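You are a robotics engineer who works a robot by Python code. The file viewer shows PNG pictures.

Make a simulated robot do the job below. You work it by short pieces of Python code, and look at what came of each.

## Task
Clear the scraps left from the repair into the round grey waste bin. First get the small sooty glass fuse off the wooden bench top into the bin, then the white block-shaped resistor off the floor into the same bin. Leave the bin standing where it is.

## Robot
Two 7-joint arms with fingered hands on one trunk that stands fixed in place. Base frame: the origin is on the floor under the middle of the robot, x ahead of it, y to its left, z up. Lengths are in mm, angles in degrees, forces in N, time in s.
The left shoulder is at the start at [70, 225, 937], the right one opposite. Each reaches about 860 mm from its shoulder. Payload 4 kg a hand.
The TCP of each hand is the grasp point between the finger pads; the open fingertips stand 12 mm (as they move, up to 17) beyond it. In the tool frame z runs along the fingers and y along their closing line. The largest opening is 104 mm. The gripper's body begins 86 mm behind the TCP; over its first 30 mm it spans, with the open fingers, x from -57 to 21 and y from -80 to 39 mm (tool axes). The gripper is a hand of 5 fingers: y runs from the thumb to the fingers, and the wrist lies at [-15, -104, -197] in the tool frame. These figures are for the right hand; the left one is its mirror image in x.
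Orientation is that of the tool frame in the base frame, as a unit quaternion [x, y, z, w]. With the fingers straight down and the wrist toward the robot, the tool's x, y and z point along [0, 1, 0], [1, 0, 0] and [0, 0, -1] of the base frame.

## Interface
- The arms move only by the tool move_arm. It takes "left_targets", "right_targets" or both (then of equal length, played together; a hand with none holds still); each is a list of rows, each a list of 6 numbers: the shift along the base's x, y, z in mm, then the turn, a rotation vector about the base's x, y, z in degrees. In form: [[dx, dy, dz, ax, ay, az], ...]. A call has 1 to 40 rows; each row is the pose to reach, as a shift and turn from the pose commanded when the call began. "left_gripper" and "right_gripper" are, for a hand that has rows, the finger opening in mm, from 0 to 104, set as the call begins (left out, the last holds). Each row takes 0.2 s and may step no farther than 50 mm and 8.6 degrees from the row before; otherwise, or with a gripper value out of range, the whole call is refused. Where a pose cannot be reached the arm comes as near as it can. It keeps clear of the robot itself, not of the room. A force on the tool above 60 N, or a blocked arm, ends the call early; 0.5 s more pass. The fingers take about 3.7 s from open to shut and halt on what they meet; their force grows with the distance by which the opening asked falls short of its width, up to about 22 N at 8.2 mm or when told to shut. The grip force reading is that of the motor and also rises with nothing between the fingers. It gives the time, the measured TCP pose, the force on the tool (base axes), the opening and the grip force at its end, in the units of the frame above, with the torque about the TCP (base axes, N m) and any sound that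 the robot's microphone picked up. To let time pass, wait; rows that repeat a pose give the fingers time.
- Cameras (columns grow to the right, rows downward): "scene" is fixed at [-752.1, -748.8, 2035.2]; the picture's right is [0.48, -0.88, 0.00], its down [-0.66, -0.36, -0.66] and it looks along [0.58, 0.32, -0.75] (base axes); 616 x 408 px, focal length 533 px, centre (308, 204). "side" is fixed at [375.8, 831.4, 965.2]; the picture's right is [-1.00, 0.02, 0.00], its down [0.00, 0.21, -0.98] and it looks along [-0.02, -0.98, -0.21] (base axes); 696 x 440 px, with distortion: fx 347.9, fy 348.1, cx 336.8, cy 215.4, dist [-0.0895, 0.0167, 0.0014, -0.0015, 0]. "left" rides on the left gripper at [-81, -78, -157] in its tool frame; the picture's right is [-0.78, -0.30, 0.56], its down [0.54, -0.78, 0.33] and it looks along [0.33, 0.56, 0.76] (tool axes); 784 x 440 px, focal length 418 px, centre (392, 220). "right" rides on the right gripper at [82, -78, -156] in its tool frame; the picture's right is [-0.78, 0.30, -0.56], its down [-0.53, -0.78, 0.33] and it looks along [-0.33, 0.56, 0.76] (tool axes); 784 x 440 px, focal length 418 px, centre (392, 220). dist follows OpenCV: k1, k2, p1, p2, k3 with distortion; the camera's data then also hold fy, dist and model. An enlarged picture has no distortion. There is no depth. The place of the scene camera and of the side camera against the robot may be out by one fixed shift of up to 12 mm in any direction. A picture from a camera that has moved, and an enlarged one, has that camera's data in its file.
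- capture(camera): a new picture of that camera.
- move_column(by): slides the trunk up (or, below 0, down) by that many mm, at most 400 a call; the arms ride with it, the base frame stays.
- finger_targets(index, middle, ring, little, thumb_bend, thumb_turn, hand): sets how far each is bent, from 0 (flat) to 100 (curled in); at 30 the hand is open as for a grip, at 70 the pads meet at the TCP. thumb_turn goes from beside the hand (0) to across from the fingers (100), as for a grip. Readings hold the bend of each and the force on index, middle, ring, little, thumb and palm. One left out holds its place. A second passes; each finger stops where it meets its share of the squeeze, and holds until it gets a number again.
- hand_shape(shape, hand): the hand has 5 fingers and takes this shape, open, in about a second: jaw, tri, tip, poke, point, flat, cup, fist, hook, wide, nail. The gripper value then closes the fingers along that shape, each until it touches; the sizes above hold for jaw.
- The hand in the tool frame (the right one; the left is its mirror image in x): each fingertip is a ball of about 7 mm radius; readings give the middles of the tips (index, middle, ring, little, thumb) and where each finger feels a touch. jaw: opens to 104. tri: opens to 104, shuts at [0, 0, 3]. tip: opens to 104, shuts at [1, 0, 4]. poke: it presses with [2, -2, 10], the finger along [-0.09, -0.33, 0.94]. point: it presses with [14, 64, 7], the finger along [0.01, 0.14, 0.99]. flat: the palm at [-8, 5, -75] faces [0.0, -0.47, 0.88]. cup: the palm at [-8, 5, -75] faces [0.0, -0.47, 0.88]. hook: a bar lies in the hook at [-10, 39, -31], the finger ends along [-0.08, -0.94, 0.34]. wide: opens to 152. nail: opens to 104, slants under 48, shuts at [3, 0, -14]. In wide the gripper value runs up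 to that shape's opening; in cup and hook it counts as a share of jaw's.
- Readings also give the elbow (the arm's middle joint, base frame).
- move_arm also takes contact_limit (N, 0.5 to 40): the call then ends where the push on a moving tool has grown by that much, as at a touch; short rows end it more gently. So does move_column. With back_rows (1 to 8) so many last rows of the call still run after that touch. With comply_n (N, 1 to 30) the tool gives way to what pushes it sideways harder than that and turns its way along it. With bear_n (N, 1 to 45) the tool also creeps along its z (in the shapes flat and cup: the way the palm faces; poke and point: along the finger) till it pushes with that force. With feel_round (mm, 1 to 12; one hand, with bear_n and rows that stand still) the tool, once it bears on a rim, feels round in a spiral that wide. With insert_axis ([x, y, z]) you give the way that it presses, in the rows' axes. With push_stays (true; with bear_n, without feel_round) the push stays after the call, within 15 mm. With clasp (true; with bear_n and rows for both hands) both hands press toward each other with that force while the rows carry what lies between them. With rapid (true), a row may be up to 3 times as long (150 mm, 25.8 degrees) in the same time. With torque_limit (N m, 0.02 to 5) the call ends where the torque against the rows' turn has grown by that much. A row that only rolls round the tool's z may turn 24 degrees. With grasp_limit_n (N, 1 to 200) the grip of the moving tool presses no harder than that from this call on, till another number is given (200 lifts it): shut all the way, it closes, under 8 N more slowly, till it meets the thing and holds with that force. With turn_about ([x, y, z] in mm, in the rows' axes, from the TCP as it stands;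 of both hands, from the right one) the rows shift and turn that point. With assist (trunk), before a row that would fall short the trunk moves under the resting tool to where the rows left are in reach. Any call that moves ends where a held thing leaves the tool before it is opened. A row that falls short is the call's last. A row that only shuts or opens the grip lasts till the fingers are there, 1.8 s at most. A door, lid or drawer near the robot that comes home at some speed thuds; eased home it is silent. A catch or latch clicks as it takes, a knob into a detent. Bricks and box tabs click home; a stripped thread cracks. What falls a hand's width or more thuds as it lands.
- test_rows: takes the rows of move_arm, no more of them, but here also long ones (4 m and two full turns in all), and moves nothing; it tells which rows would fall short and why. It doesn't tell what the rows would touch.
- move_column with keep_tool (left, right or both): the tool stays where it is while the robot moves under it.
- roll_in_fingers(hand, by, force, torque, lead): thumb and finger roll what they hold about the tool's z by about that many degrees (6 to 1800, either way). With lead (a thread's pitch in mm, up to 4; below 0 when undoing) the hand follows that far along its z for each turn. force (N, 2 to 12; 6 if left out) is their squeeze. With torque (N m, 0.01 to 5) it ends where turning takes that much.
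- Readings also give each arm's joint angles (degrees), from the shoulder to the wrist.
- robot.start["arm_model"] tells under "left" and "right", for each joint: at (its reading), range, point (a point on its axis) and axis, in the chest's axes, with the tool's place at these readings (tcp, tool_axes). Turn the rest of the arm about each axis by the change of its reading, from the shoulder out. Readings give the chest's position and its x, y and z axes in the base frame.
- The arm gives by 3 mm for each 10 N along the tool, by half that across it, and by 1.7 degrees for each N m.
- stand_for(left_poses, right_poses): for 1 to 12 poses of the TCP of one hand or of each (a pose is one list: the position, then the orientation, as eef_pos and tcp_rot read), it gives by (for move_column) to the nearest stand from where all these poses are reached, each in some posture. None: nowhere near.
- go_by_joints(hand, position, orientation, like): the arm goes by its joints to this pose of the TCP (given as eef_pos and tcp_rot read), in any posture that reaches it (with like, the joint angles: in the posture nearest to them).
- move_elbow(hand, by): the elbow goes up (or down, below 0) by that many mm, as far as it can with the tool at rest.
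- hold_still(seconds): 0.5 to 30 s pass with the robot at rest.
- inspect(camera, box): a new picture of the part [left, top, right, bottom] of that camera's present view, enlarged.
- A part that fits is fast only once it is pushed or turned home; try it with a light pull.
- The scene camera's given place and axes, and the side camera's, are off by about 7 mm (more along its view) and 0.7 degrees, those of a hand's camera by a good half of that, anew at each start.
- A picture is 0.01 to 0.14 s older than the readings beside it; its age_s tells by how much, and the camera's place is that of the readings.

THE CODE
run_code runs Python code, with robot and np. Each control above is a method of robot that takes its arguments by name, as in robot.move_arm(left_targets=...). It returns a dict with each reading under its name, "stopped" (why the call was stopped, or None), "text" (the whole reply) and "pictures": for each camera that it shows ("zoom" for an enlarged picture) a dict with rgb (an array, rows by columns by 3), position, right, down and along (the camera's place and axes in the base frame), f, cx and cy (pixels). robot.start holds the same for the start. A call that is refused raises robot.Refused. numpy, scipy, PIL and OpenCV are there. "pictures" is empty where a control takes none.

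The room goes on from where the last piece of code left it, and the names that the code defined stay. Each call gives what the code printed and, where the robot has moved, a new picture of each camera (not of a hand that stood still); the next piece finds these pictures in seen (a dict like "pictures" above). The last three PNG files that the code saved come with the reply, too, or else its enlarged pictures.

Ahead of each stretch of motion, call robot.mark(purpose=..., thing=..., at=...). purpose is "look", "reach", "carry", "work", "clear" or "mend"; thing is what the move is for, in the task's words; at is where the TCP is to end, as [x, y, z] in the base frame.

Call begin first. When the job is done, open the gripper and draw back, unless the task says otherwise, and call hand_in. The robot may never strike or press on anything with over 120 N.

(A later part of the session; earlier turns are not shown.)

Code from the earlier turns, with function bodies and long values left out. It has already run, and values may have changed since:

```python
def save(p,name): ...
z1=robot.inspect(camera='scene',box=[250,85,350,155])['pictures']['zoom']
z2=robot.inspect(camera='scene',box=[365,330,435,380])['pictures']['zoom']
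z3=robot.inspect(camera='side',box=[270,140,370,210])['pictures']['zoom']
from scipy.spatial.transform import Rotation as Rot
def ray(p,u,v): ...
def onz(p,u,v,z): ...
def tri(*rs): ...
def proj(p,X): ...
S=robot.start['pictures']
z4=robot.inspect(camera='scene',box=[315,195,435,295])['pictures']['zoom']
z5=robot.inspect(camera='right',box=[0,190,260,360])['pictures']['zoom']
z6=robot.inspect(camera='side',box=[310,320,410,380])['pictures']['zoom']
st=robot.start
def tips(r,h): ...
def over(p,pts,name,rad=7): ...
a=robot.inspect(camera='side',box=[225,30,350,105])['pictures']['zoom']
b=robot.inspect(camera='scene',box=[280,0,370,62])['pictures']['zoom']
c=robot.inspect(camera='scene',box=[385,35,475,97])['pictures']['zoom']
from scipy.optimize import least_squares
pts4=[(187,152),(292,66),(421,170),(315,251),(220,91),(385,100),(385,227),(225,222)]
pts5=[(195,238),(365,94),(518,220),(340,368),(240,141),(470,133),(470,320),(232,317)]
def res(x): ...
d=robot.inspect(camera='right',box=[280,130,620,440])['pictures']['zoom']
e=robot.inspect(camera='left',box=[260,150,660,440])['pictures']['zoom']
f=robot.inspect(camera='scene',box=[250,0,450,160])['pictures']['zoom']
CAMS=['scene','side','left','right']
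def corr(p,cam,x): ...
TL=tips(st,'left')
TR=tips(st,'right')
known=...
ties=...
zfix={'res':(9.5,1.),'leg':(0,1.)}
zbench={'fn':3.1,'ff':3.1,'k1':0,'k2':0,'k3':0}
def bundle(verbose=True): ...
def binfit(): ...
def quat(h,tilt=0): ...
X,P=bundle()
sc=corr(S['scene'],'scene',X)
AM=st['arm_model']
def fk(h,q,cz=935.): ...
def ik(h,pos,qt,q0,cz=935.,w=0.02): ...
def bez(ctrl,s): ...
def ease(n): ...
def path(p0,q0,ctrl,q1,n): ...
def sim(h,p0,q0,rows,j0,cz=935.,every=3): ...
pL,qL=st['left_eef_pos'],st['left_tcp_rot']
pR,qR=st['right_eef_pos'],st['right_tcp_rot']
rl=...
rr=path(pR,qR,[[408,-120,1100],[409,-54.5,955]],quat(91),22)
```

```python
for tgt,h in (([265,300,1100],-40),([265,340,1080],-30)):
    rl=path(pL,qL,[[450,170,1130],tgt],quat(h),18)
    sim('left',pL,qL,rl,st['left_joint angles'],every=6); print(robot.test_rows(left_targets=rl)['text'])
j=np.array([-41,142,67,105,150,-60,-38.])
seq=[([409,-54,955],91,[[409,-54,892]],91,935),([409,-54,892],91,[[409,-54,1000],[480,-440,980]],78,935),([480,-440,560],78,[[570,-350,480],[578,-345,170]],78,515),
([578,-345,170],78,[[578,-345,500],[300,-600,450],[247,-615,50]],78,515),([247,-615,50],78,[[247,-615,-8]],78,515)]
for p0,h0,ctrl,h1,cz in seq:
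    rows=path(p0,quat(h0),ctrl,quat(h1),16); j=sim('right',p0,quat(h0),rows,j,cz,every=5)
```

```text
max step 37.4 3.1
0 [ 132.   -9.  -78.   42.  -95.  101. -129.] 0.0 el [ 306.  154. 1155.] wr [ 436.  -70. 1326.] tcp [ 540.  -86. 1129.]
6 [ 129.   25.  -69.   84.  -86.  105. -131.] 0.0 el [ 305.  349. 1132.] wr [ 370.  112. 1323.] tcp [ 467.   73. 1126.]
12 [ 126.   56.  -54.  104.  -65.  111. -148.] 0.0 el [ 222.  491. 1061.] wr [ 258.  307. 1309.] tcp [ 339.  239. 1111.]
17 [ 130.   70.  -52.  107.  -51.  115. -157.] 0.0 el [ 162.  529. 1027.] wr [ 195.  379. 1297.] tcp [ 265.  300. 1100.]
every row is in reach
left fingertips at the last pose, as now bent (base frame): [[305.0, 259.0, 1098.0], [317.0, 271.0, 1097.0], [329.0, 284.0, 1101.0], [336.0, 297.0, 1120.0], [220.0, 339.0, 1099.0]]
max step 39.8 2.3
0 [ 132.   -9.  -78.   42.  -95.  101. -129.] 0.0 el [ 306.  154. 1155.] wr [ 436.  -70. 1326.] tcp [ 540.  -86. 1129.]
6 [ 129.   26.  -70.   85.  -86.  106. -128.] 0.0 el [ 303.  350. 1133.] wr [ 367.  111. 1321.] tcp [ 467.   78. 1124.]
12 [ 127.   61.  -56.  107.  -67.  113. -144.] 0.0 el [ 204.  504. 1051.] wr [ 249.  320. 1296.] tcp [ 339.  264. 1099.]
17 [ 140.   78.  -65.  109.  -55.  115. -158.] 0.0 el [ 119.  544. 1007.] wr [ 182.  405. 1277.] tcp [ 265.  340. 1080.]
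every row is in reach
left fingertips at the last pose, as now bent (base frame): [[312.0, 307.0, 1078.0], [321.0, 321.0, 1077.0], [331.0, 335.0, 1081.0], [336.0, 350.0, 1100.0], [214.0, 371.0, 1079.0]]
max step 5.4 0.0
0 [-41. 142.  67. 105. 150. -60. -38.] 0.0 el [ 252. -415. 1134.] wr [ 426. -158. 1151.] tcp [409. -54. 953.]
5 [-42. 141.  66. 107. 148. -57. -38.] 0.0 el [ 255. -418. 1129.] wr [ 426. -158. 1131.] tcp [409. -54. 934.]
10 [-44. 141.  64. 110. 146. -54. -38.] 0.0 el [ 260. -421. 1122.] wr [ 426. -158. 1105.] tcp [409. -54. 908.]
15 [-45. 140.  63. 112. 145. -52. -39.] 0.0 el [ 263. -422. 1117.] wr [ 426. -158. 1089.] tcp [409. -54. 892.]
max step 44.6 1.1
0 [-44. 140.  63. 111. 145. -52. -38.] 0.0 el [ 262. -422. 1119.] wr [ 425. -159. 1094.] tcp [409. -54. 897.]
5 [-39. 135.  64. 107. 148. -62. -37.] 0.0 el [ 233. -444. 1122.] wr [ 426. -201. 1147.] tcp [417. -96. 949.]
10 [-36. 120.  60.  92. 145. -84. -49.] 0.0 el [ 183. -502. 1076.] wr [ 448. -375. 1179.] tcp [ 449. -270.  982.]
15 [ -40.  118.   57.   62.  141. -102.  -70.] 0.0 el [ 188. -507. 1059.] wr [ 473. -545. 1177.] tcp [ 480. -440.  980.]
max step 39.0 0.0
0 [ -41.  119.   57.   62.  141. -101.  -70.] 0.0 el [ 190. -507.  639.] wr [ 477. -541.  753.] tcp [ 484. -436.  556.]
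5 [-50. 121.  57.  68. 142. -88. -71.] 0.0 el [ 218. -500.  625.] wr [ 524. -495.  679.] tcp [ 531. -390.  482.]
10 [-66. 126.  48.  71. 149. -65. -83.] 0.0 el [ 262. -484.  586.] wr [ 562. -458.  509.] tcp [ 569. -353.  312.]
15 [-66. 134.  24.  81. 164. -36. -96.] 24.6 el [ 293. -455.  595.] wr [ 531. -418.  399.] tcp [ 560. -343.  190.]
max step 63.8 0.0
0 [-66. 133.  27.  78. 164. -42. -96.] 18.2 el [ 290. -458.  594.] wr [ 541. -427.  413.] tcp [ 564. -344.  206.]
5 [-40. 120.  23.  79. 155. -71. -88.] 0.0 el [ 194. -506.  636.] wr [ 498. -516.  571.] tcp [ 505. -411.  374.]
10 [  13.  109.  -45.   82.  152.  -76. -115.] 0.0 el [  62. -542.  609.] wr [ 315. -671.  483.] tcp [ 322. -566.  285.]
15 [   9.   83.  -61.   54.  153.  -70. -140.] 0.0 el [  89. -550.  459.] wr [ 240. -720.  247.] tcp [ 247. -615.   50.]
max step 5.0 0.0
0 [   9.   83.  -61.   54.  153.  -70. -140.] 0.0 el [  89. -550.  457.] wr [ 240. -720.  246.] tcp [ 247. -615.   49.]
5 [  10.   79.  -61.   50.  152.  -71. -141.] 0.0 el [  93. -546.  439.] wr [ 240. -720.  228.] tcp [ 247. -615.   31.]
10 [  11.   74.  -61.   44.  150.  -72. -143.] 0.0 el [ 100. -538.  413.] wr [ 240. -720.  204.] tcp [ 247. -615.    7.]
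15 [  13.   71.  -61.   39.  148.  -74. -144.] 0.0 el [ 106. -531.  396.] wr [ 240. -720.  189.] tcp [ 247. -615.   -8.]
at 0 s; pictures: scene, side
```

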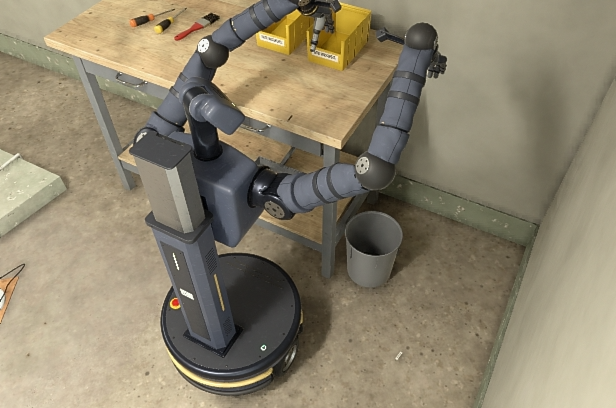

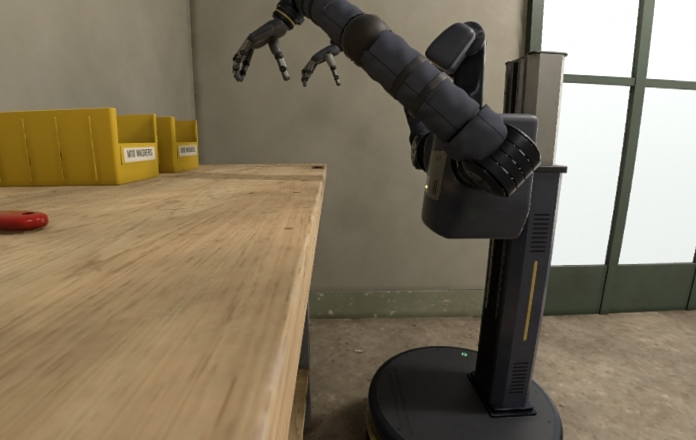

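```python
def show(r,h='right'):
    print('stopped',r['stopped'])
    for k in ('t',h+'_eef_pos',h+'_tcp_rot',h+'_wrist_force',h+'_moment',h+'_grip_width',h+'_finger_force',h+'_bend',h+'_finger forces',h+'_fingertips',h+'_joint angles',h+'_elbow','chest position'): print(' ',k,r.get(k))
    for k in r:
        if k not in st and k!='pictures': print('  +',k,r[k])
rl=path(pL,qL,[[450,170,1130],[260,305,1095]],quat(-40),20)
rr=path(pR,qR,[[408,-110,1090],[408.6,-54.5,945]],quat(91),20)
t=robot.test_rows(left_targets=rl,right_targets=rr);print(t['text'])
if 'short' not in t['text']:
    robot.mark(purpose='reach',thing='small sooty glass fuse',at=[408.6,-54.5,895])
    r=robot.hand_shape(shape='nail',hand='right')
    r=robot.move_arm(left_targets=rl,right_targets=rr,right_gripper=17)
    show(r);show(r,'left')
    r1=r
    print(tips(r,'right'))
    g1=robot.inspect(camera='right',box=[280,200,500,340])['pictures']['zoom']
    over(corr(g1,'right',X),list(tips(r,'right')[[0,4]])+[P['fn'],P['ff']],'g1.png',3)
    g2=robot.inspect(camera='side',box=[270,120,370,185])['pictures']['zoom']
    over(corr(g2,'side',X),list(tips(r,'right')[[0,4]])+[P['fn'],P['ff']],'g2.png',3)
    g3=robot.inspect(camera='scene',box=[250,105,330,160])['pictures']['zoom']
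    over(corr(g3,'scene',X),list(tips(r,'right')[[0,4]])+[P['fn'],P['ff']],'g3.png',3)
```

```text
max step 34.1 2.7
max step 35.4 6.2
every row is in reach
left fingertips at the last pose, as now bent (base frame): [[300.0, 264.0, 1093.0], [312.0, 276.0, 1092.0], [324.0, 289.0, 1096.0], [331.0, 302.0, 1115.0], [215.0, 344.0, 1094.0]]
right fingertips at the last pose, as now bent (base frame): [[401.0, 3.0, 942.0], [418.0, 5.0, 941.0], [435.0, 5.0, 945.0], [450.0, 3.0, 964.0], [409.0, -114.0, 943.0]]
stopped None
  t 5.4
  right_eef_pos [407.1, -54.1, 945.9]
  right_tcp_rot [-0.008, 1.0, 0.001, 0.0]
  right_wrist_force [-0.6, -0.5, 0.2]
  right_moment [0.03, 0.01, 0.01]
  right_grip_width 16.8
  right_finger_force 0.0
  right_bend [72.0, 93.0, 95.0, 96.0, 50.0, 100.0]
  right_finger forces [0.1, 0.1, 0.1, 0.0, 0.0, 0.0]
  right_fingertips [[3.0, 16.2, -13.0], [-8.5, -3.9, -46.7], [-24.6, -6.4, -54.0], [-35.9, -7.8, -62.1], [3.0, -15.6, -15.2]]
  right_joint angles [-45.6, 139.8, 71.7, 106.8, 144.5, -60.4, -34.0]
  right_elbow [265.2, -425.0, 1119.8]
  chest position [0.0, 0.0, 935.4]
  + left joints allow a turn about the tool's z of [20.0, -30.0]
  + right joints allow a turn about the tool's z of [80.0, -30.0]
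stopped None
  t 5.4
  left_eef_pos [260.4, 306.7, 1096.6]
  left_tcp_rot [0.906, 0.423, 0.001, 0.001]
  left_wrist_force [0.1, 0.1, -0.7]
  left_moment [0.02, -0.01, 0.0]
  left_grip_width 103.8
  left_finger_force 0.0
  left_bend [30.0, 30.0, 30.0, 30.0, 30.0, 97.0]
  left_finger forces [0.0, 0.0, 0.0, 0.0, 0.1, 0.0]
  left_fingertips [[-6.3, 58.2, 3.3], [11.5, 59.0, 3.8], [28.7, 59.7, -0.2], [43.1, 57.2, -19.3], [0.2, -59.5, 1.6]]
  left_joint angles [134.3, 72.6, -57.6, 108.1, -49.9, 113.5, -158.9]
  left_elbow [144.3, 534.6, 1024.3]
  chest position [0.0, 0.0, 935.4]
  + left joints allow a turn about the tool's z of [20.0, -30.0]
  + right joints allow a turn about the tool's z of [80.0, -30.0]
[[ 403.84  -37.98  958.93]
 [ 415.66  -57.96  992.59]
 [ 431.8   -60.21  999.89]
 [ 443.12  -61.45 1007.98]
 [ 404.35  -69.78  961.07]]
g1.png [412.5 168.8  21.1]
g1.png [350.2 369.   23.5]
g1.png [132.2 305.7  18.2]
g1.png [263.4 378.2  17.5]
g2.png [336.6 170.9   8.2]
g2.png [338.2 164.4   7.9]
g2.png [370.7 321.9   7.9]
g2.png [300.  322.1   7.9]
g3.png [266.9 -10.6   7. ]
g3.png [331.7   6.4   7. ]
g3.png [292.5 117.6   6.8]
g3.png [321.   82.3   6.8]
at 5 s; pictures: scene, right, left, side, g1.png, g2.png, g3.png
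```

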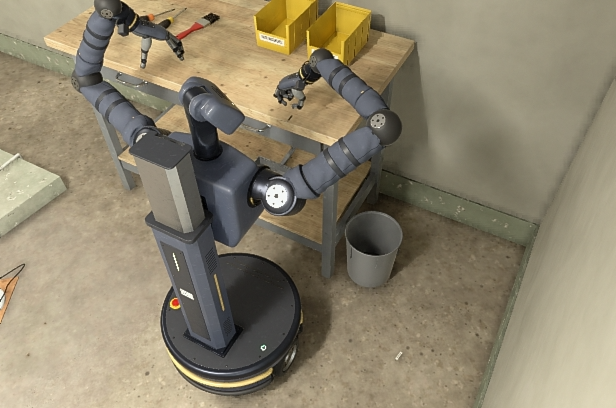

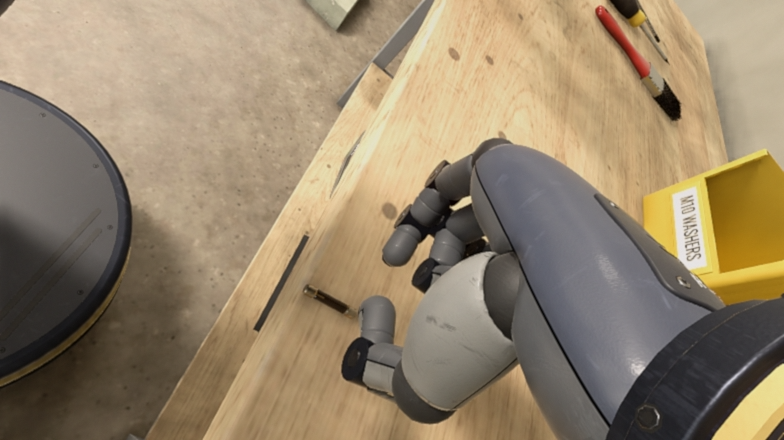

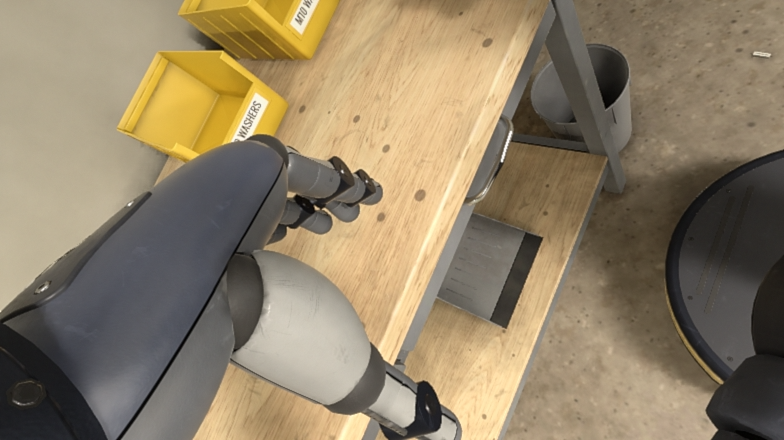

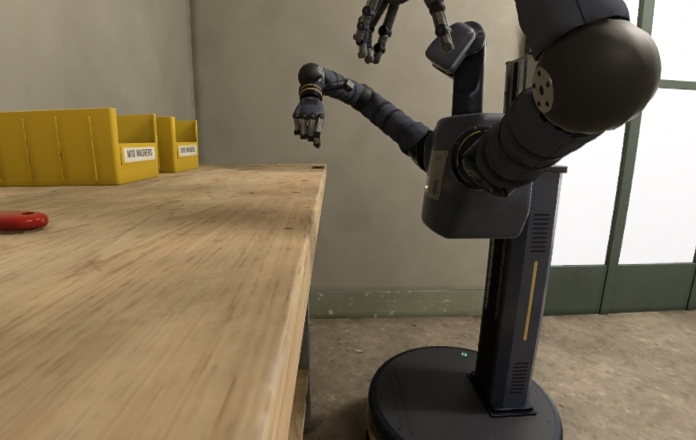

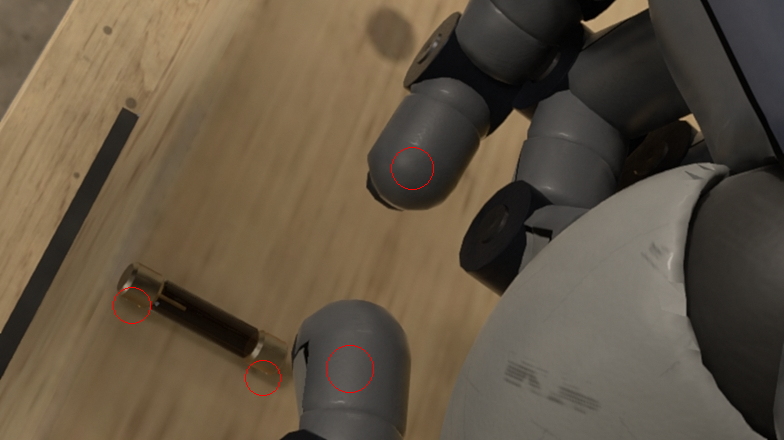

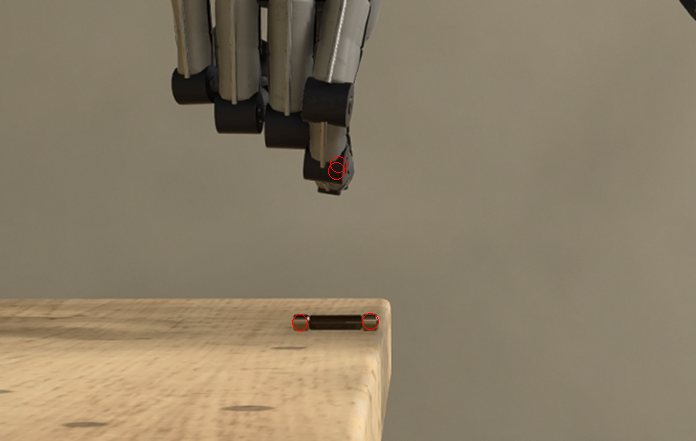

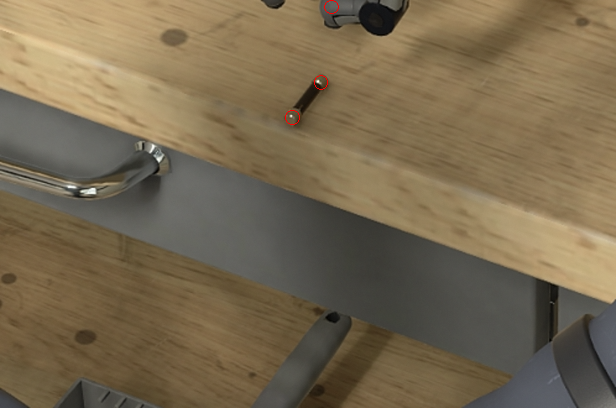

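```python
T1=tips(r1,'right')
over(corr(g1,'right',X),list(T1[[0,4]]),'g1.png',7)
g4=robot.inspect(camera='scene',box=[255,80,325,127])['pictures']['zoom']
over(corr(g4,'scene',X),list(T1[[0,4]]),'g4.png',7)
g5=robot.inspect(camera='left',box=[660,20,784,90])['pictures']['zoom']
over(corr(g5,'left',X),[P['res']],'g5.png',3)
q=corr(g1,'right',X)
print(onz(q,142,285,902.9),onz(q,272,355,902.9), onz(q,390,34,899.7))
```

```text
g1.png [412.5 168.8  49.1]
g1.png [350.2 369.   54.8]
g4.png [260.  204.5  19. ]
g4.png [335.8 224.5  19.1]
g5.png [648.3 232.    7.1]
[392.16 -50.99 902.9 ] [418.76 -49.86 902.9 ] [417.68  24.41 899.7 ]
at 5 s; pictures: g1.png, g4.png, g5.png
```

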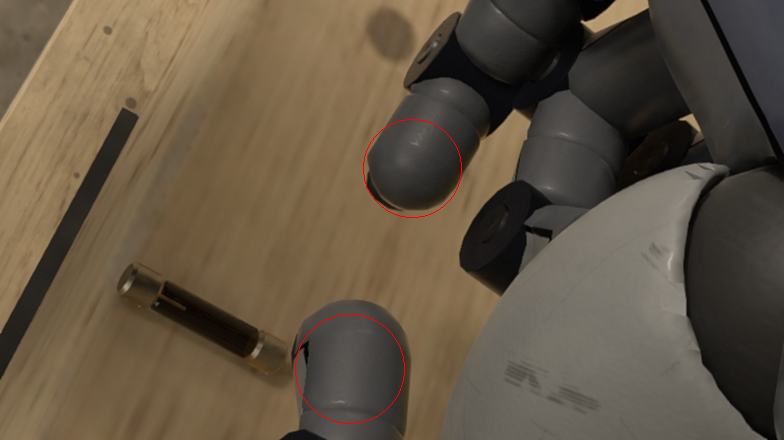

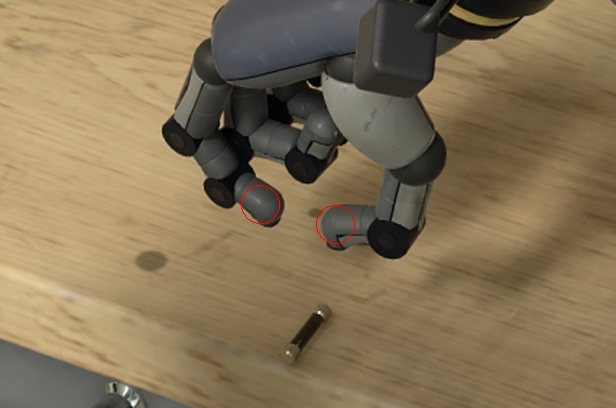

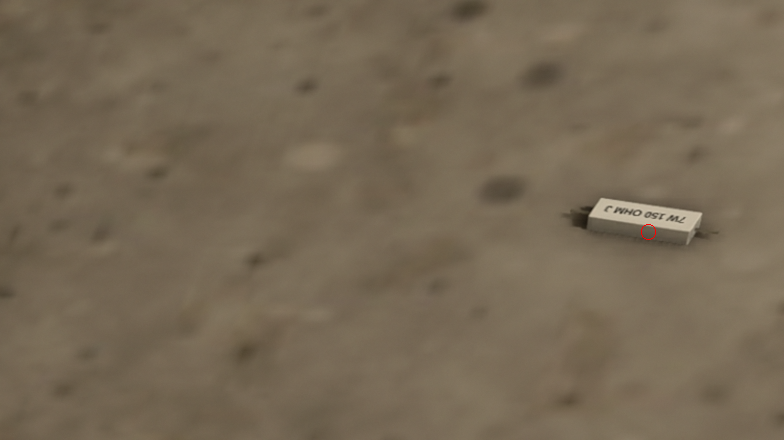

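```python
known+= [('right',g1,(414,163),T1[0],.7),('right',g1,(353,360),T1[4],.7),('scene',g4,(264,205),T1[0],1.2),('scene',g4,(338,225),T1[4],1.2),('side',g2,(331,171),T1[0],1.5)]
ties['fn'].append(('right',g1,(142,285)));ties['ff'].append(('right',g1,(272,355)))
ties['k3']=[('scene',z1,(144,146)),('side',z3,(292,197.5)),('right',g1,(390,34))]
ties['res'].append(('left',g5,(645,215)))
X,P=bundle()
print((P['fn']+P['ff'])/2,(T1[0]+T1[4])/2,np.degrees(np.arctan2(*(P['ff']-P['fn'])[[1,0]])))
q=corr(g1,'right',X);print(onz(q,142,285,X[27]+3.1),onz(q,272,355,X[27]+3.1))
BIN=binfit()
print(robot.test_rows(right_targets=[[0,0,0,0,0,0]])['text'])
```

```text
cost 17.469732397877976 max 1.8100204978223051 bench z 900.3006417296173 0.7656758390459895
[[ 3.17  2.89 -1.31 -0.37 -0.04  0.93]
 [ 1.19 -1.9  -4.04  0.   -0.03 -0.17]
 [ 1.35  0.84  0.07 -0.28  0.54  0.19]
 [ 7.24  0.38 -2.54 -0.47  0.26 -0.31]] [-2.64 -4.06  0.96]
fn [391.37 -53.12 903.42] [0.66 0.71 0.78]
ff [418.09 -52.25 903.41] [0.68 0.71 0.78]
corner [ 388.34 -248.88  900.36] [1.82 2.2  1.77]
res [ 242.56 -613.08    9.64] [2.72 2.01 0.97]
leg [ 444.75 -200.99   -0.09] [3.1  2.65 1.  ]
k1 [ 512.49 -134.52  900.29] [1.08 0.84 0.81]
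lab1 [720.22 -72.14 957.78] [3.05 1.45 2.98]
lab2 [721.85 -71.56 933.19] [2.82 1.36 2.85]
k3 [417.69  23.19 900.29] [0.71 0.83 0.79]
[404.73 -52.69 903.41] [404.1  -53.88 960.  ] 1.8710392617890028
[391.58 -52.64 903.4 ] [418.36 -51.53 903.4 ]
bin [ 576.83 -334.12  264.5   119.06] [ 0.47  1.67  1.07  0.74 -0.36 -1.93 -1.59  0.41  0.05  0.57  1.86  1.48  0.31 -1.95 -0.14 -2.63]
every row is in reach
right fingertips at the last pose, as now bent (base frame): [[405.0, -39.0, 958.0], [417.0, -58.0, 992.0], [433.0, -61.0, 1000.0], [444.0, -62.0, 1007.0], [405.0, -71.0, 960.0]]
at 5 s; pictures: scene, side
```

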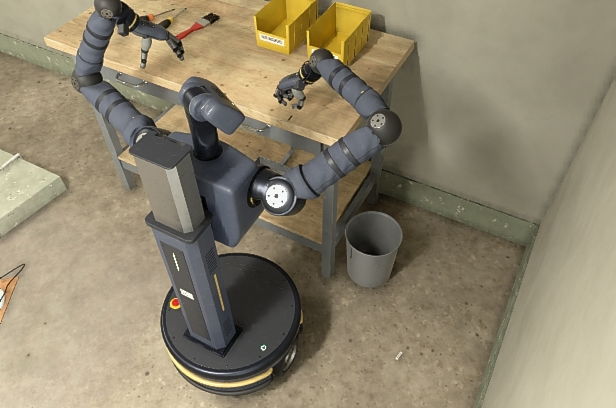

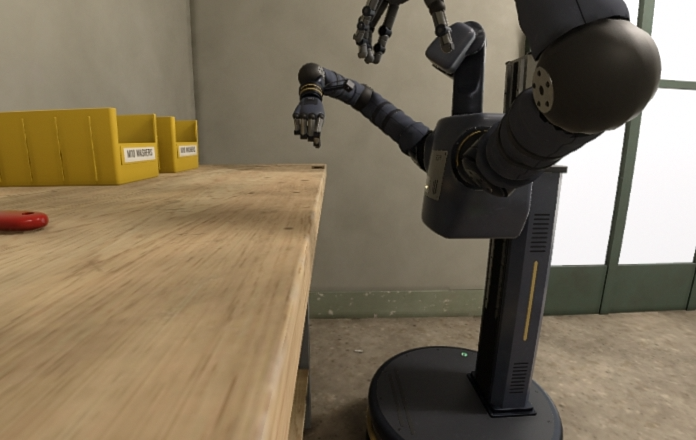

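```python
rows=[[0,1.8*min(1,s*1.6),-45.5*s,0,0,0.8*min(1,s*1.6)] for s in (0.15,0.42,0.7,0.9,1.0)]
r=robot.move_arm(right_targets=rows); show(r); r2=r
T2=tips(r,'right');print(T2[[0,4]],(T2[0]+T2[4])/2)
h1=robot.inspect(camera='right',box=[290,215,490,335])['pictures']['zoom']
over(corr(h1,'right',X),list(T2[[0,4]])+[P['fn'],P['ff']],'g1.png',1)
h2=robot.inspect(camera='side',box=[280,135,360,185])['pictures']['zoom'];save(h2,'g2.png')
h3=robot.inspect(camera='scene',box=[260,95,320,135])['pictures']['zoom'];save(h3,'g3.png')
```

```text
stopped None
  t 6.9
  right_eef_pos [406.9, -52.6, 899.9]
  right_tcp_rot [-0.015, 1.0, 0.001, 0.001]
  right_wrist_force [-0.7, 0.2, 0.8]
  right_moment [-0.02, -0.01, 0.03]
  right_grip_width 16.8
  right_finger_force 0.0
  right_bend [72.0, 93.0, 95.0, 96.0, 50.0, 100.0]
  right_finger forces [0.0, 0.0, 0.1, 0.0, 0.1, 0.0]
  right_fingertips [[3.0, 16.2, -13.0], [-8.5, -3.9, -46.7], [-24.6, -6.4, -54.0], [-35.9, -7.8, -62.1], [3.0, -15.6, -15.2]]
  right_joint angles [-48.9, 139.0, 68.9, 111.3, 141.1, -54.8, -35.1]
  right_elbow [270.7, -427.6, 1103.7]
  chest position [-0.1, -0.1, 935.4]
  + right joints allow a turn about the tool's z of [80.0, -30.0]
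[[403.39 -36.52 912.93]
 [404.34 -68.31 915.06]] [403.86 -52.42 913.99]
g1.png [407.2 147.1   8.1]
g1.png [334.3 377.4   9. ]
g1.png [242.4 226.3   8.3]
g1.png [413.5 329.8   7.9]
at 7 s; pictures: scene, right, side, g1.png, g2.png, g3.png
```

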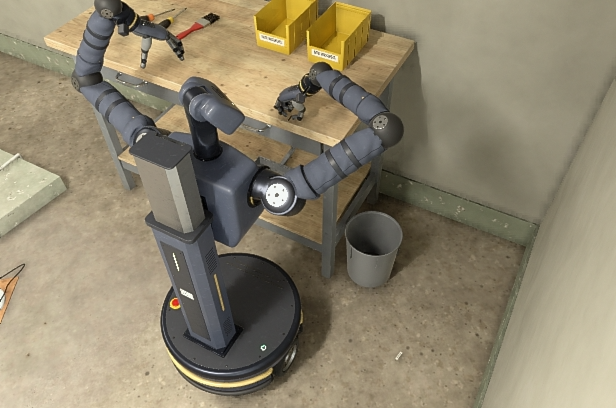

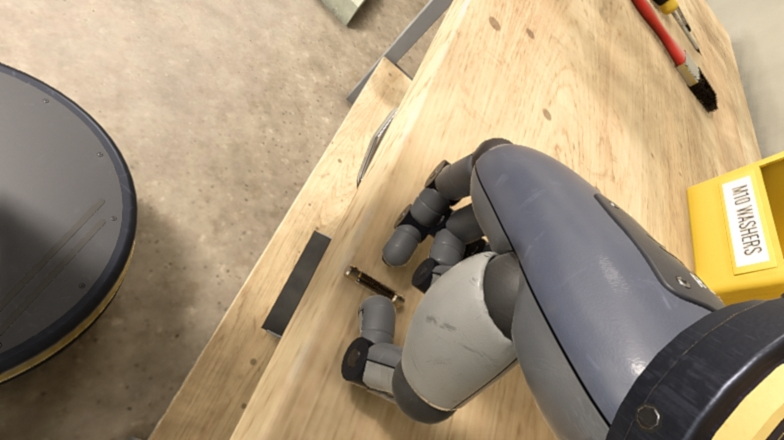

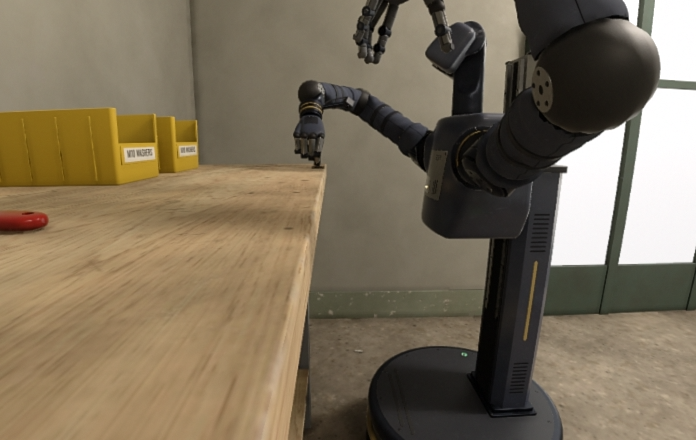

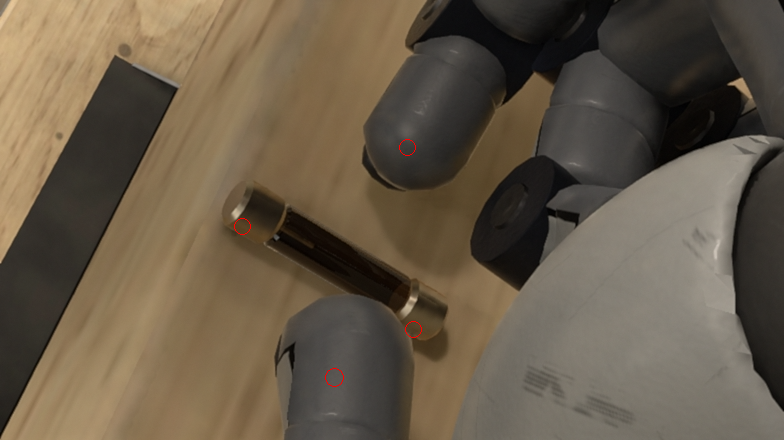

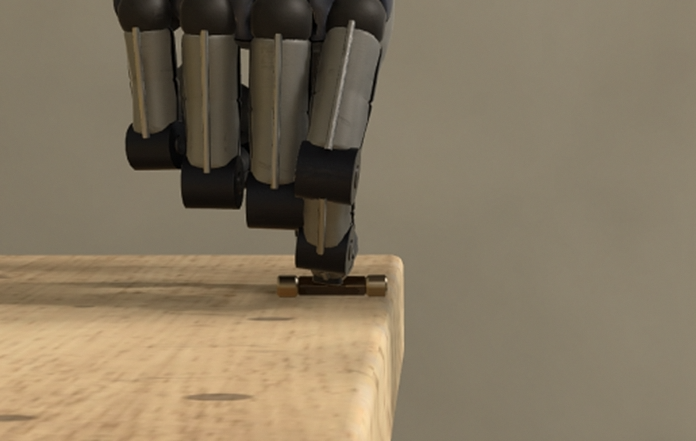

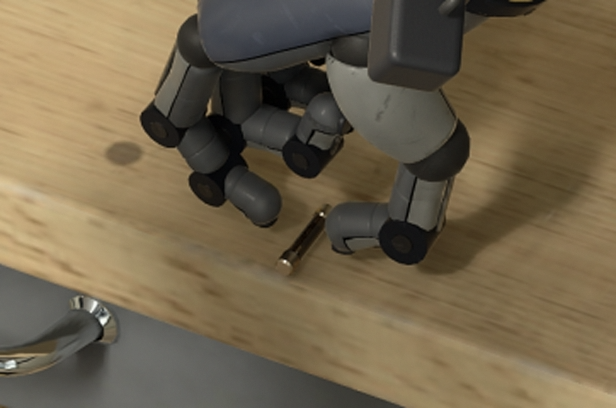

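```python
r=robot.move_arm(right_targets=[[0,0.7,0,0,0,0]]*4,bear_n=3); show(r)
if r['right_wrist_force'][2]>1.5:
    r=robot.move_arm(right_targets=[[0,0,0,0,0,0]]*3,right_gripper=0,grasp_limit_n=5,bear_n=3); show(r)
def looks():
    h1=robot.inspect(camera='right',box=[290,215,490,335])['pictures']['zoom'];save(h1,'g1.png')
    h2=robot.inspect(camera='side',box=[280,135,360,185])['pictures']['zoom'];save(h2,'g2.png')
    h3=robot.inspect(camera='scene',box=[260,90,320,130])['pictures']['zoom'];save(h3,'g3.png')
looks()
```

```text
stopped None
  t 7.9
  right_eef_pos [408.5, -53.0, 894.3]
  right_tcp_rot [-0.015, 1.0, 0.001, 0.002]
  right_wrist_force [0.3, 1.2, 0.1]
  right_moment [0.01, -0.03, -0.03]
  right_grip_width 16.8
  right_finger_force 0.0
  right_bend [72.0, 93.0, 95.0, 96.0, 50.0, 100.0]
  right_finger forces [0.0, 0.0, 0.0, 0.0, 0.0, 0.0]
  right_fingertips [[3.0, 16.2, -13.0], [-8.5, -3.9, -46.7], [-24.6, -6.4, -54.0], [-35.9, -7.8, -62.1], [3.0, -15.6, -15.2]]
  right_joint angles [-49.2, 139.1, 68.6, 111.5, 140.7, -54.2, -35.2]
  right_elbow [273.7, -428.3, 1102.1]
  chest position [0.1, -0.2, 935.4]
  + left_mean force [0.05, 0.41, 0.02]
  + right_mean force [0.24, 0.18, 0.04]
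  + right joints allow a turn about the tool's z of [80.0, -30.0]
at 8 s; pictures: scene, right, side, g1.png, g2.png, g3.png
```

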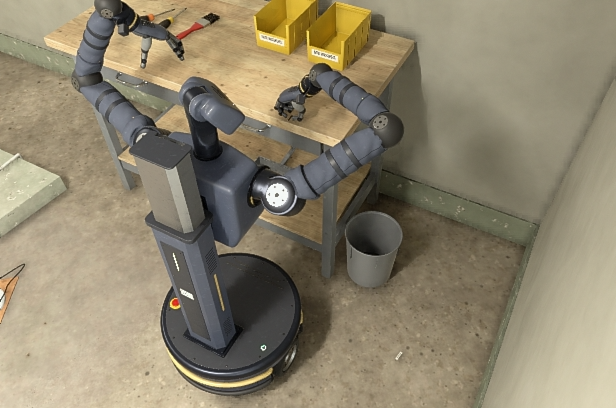

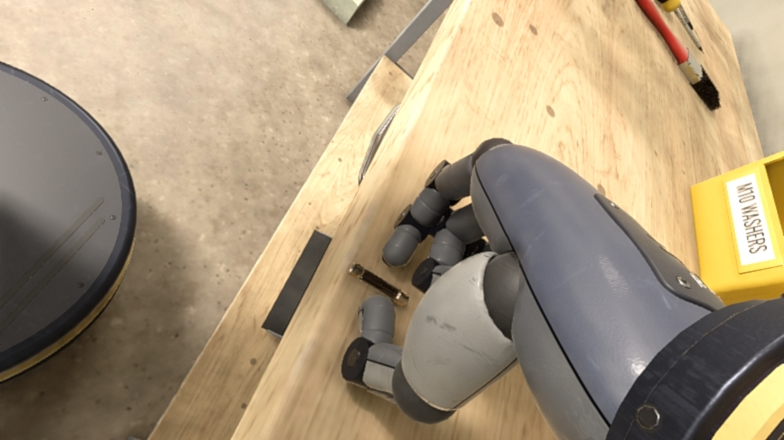

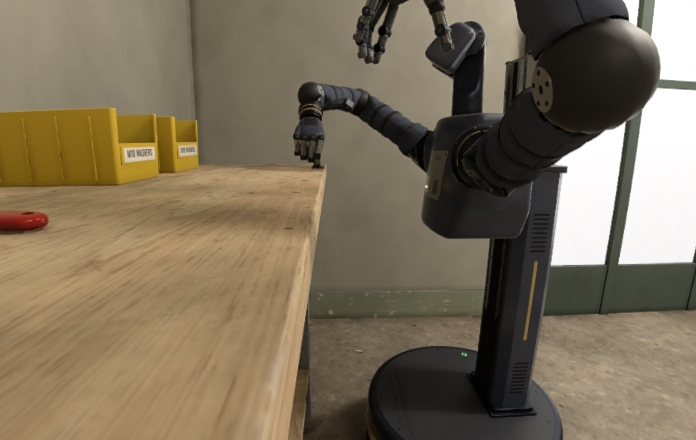

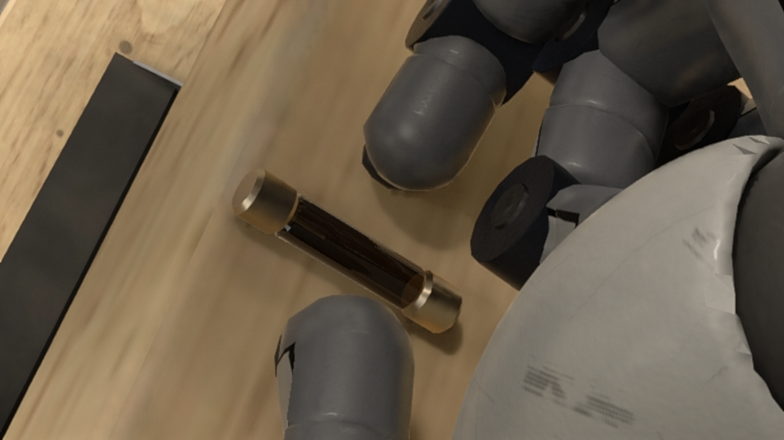

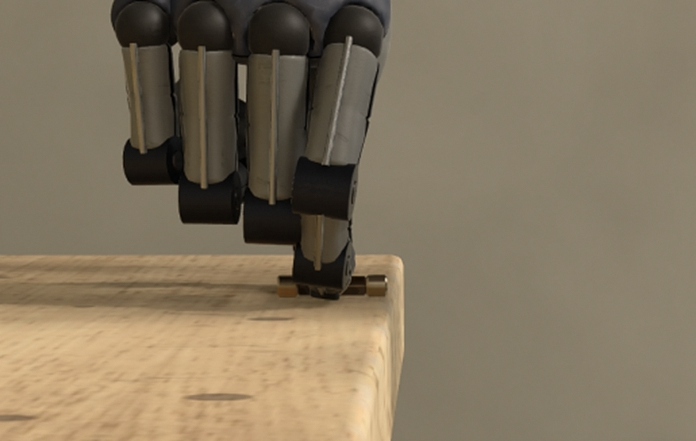

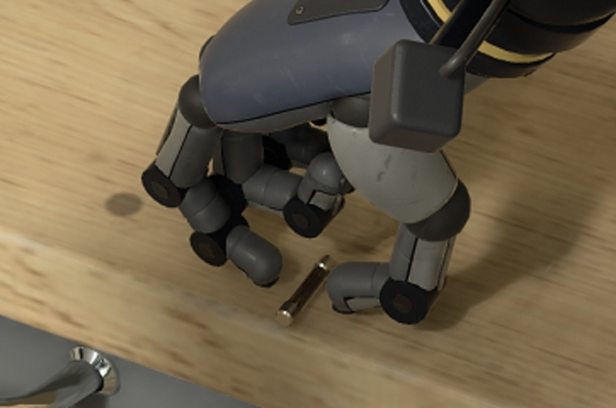

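```python
r=robot.move_arm(right_targets=[[0,0,0,0,0,0]]*4,bear_n=3); show(r)
ff=r['right_finger forces']
if r['right_wrist_force'][2]>1.5 or ff[0]+ff[4]>1.2:
    r=robot.move_arm(right_targets=[[0,0,0,0,0,0]]*3,right_gripper=0,grasp_limit_n=5,bear_n=3); show(r)
looks()
```

```text
stopped None
  t 8.8
  right_eef_pos [408.0, -52.1, 892.7]
  right_tcp_rot [-0.014, 1.0, 0.002, 0.002]
  right_wrist_force [1.4, 0.9, 4.1]
  right_moment [0.06, 0.03, -0.02]
  right_grip_width 17.2
  right_finger_force 0.1
  right_bend [73.0, 93.0, 95.0, 96.0, 50.0, 100.0]
  right_finger forces [3.6, 0.0, 0.0, 0.1, 0.0, 0.1]
  right_fingertips [[3.1, 14.8, -14.4], [-8.5, -3.9, -46.7], [-24.6, -6.4, -54.0], [-35.9, -7.8, -62.1], [3.0, -15.6, -15.2]]
  right_joint angles [-49.4, 139.0, 68.5, 111.7, 140.5, -53.7, -35.2]
  right_elbow [274.0, -427.9, 1102.1]
  chest position [0.0, -0.1, 935.5]
  + left_mean force [0.21, -0.07, -0.18]
  + right_mean force [0.3, 0.16, 2.02]
  + right_touch [[5.6, 13.7, -6.7], None, None, None, None]
  + right joints allow a turn about the tool's z of [80.0, -30.0]
stopped None
  t 10.9
  right_eef_pos [407.3, -51.6, 893.7]
  right_tcp_rot [-0.015, 1.0, 0.003, 0.001]
  right_wrist_force [-1.6, 0.7, 4.0]
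  right_moment [0.08, 0.07, -0.01]
  right_grip_width 1.2
  right_finger_force 4.8
  right_bend [76.0, 98.0, 100.0, 100.0, 50.0, 100.0]
  right_finger forces [7.7, 0.0, 0.0, 0.0, 5.0, 0.0]
  right_fingertips [[3.9, 5.5, -13.9], [-7.9, -3.3, -55.0], [-25.0, -6.8, -61.9], [-36.0, -7.6, -68.6], [2.0, -10.3, -16.6]]
  right_joint angles [-49.4, 139.1, 68.5, 111.7, 140.5, -53.8, -35.2]
  right_elbow [274.0, -427.9, 1102.1]
  chest position [-0.3, -0.1, 935.4]
  + left_mean force [-0.08, -0.22, -0.23]
  + right_mean force [0.13, 0.2, 2.82]
  + right_touch [[3.9, 4.2, -10.4], None, None, None, [2.0, -5.3, -11.2]]
  + right joints allow a turn about the tool's z of [80.0, -30.0]
at 11 s; pictures: scene, right, side, g1.png, g2.png, g3.png
```

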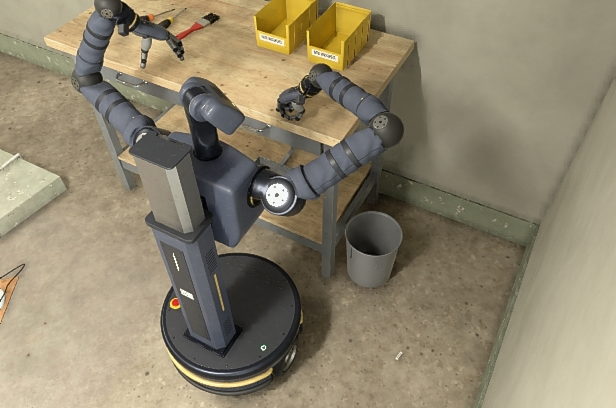

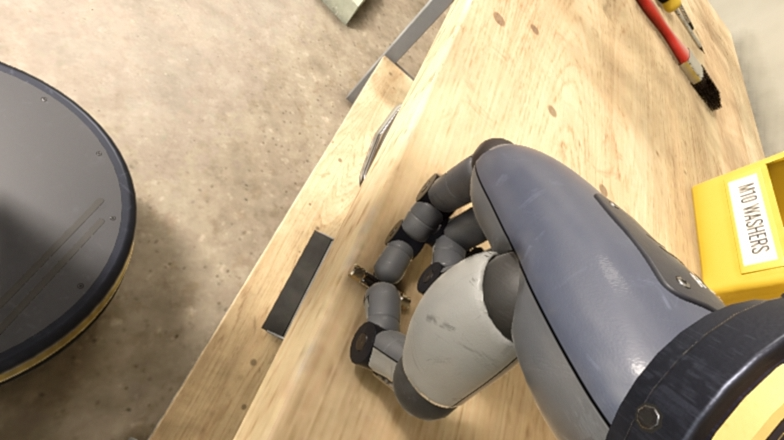

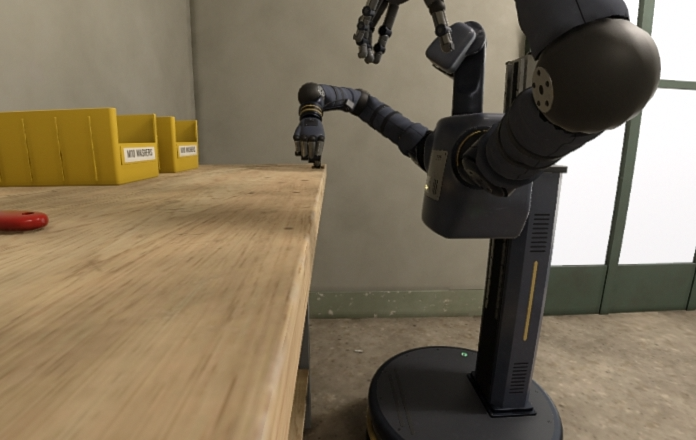

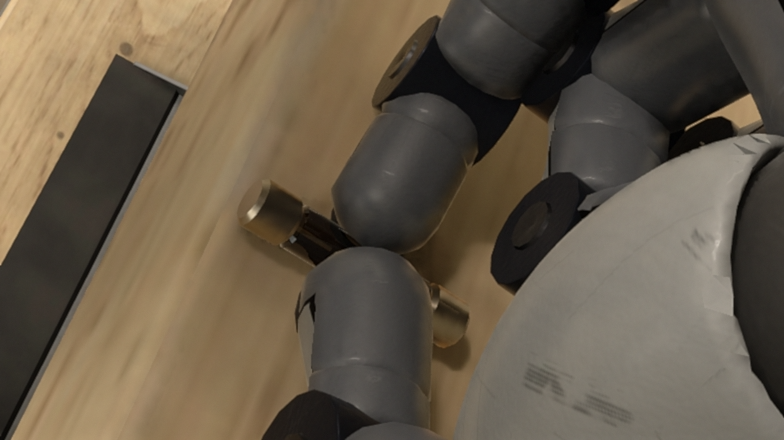

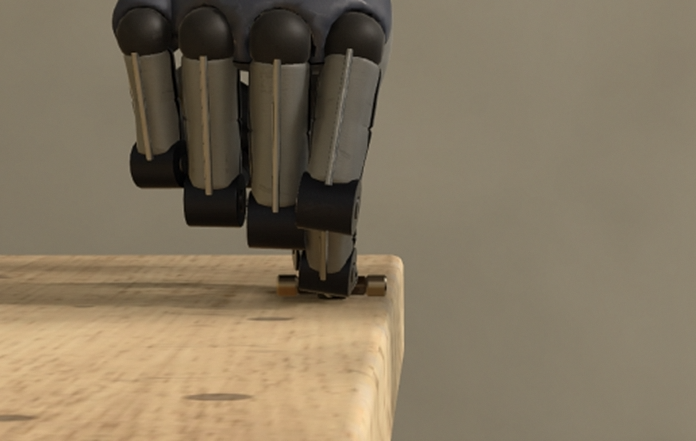

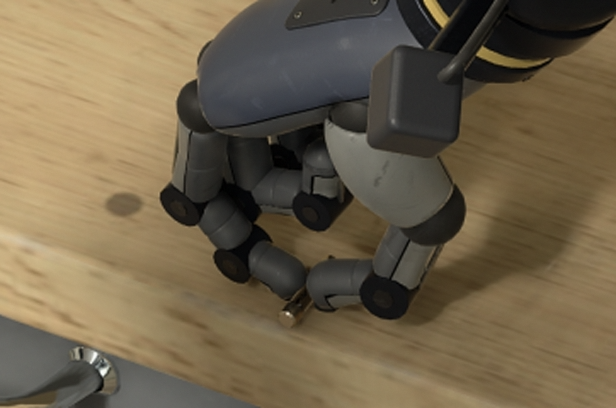

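```python
robot.mark(purpose='carry',thing='small sooty glass fuse',at=[577,-342,170])
r=robot.move_arm(right_targets=[[0,0,z,0,0,0] for z in (6,14,22)]); show(r)
looks()
```

```text
stopped None
  t 12.0
  right_eef_pos [407.9, -54.1, 914.7]
  right_tcp_rot [-0.015, 1.0, 0.002, 0.001]
  right_wrist_force [0.2, 0.9, -0.2]
  right_moment [-0.03, -0.04, 0.03]
  right_grip_width 0.7
  right_finger_force 4.7
  right_bend [76.0, 100.0, 100.0, 100.0, 50.0, 100.0]
  right_finger forces [3.1, 0.0, 0.0, 0.0, 3.3, 0.0]
  right_fingertips [[3.9, 5.5, -13.9], [-8.2, -3.8, -57.0], [-25.5, -6.4, -63.4], [-36.5, -5.6, -69.6], [2.0, -10.3, -16.6]]
  right_joint angles [-47.8, 139.3, 69.9, 109.7, 142.4, -56.8, -35.1]
  right_elbow [268.2, -425.8, 1108.0]
  chest position [0.1, -0.1, 935.4]
  + right_touch [[1.5, 0.3, -9.7], None, None, None, [1.1, -4.2, -9.7]]
  + right joints allow a turn about the tool's z of [80.0, -30.0]
at 12 s; pictures: scene, right, side, g1.png, g2.png, g3.png
```

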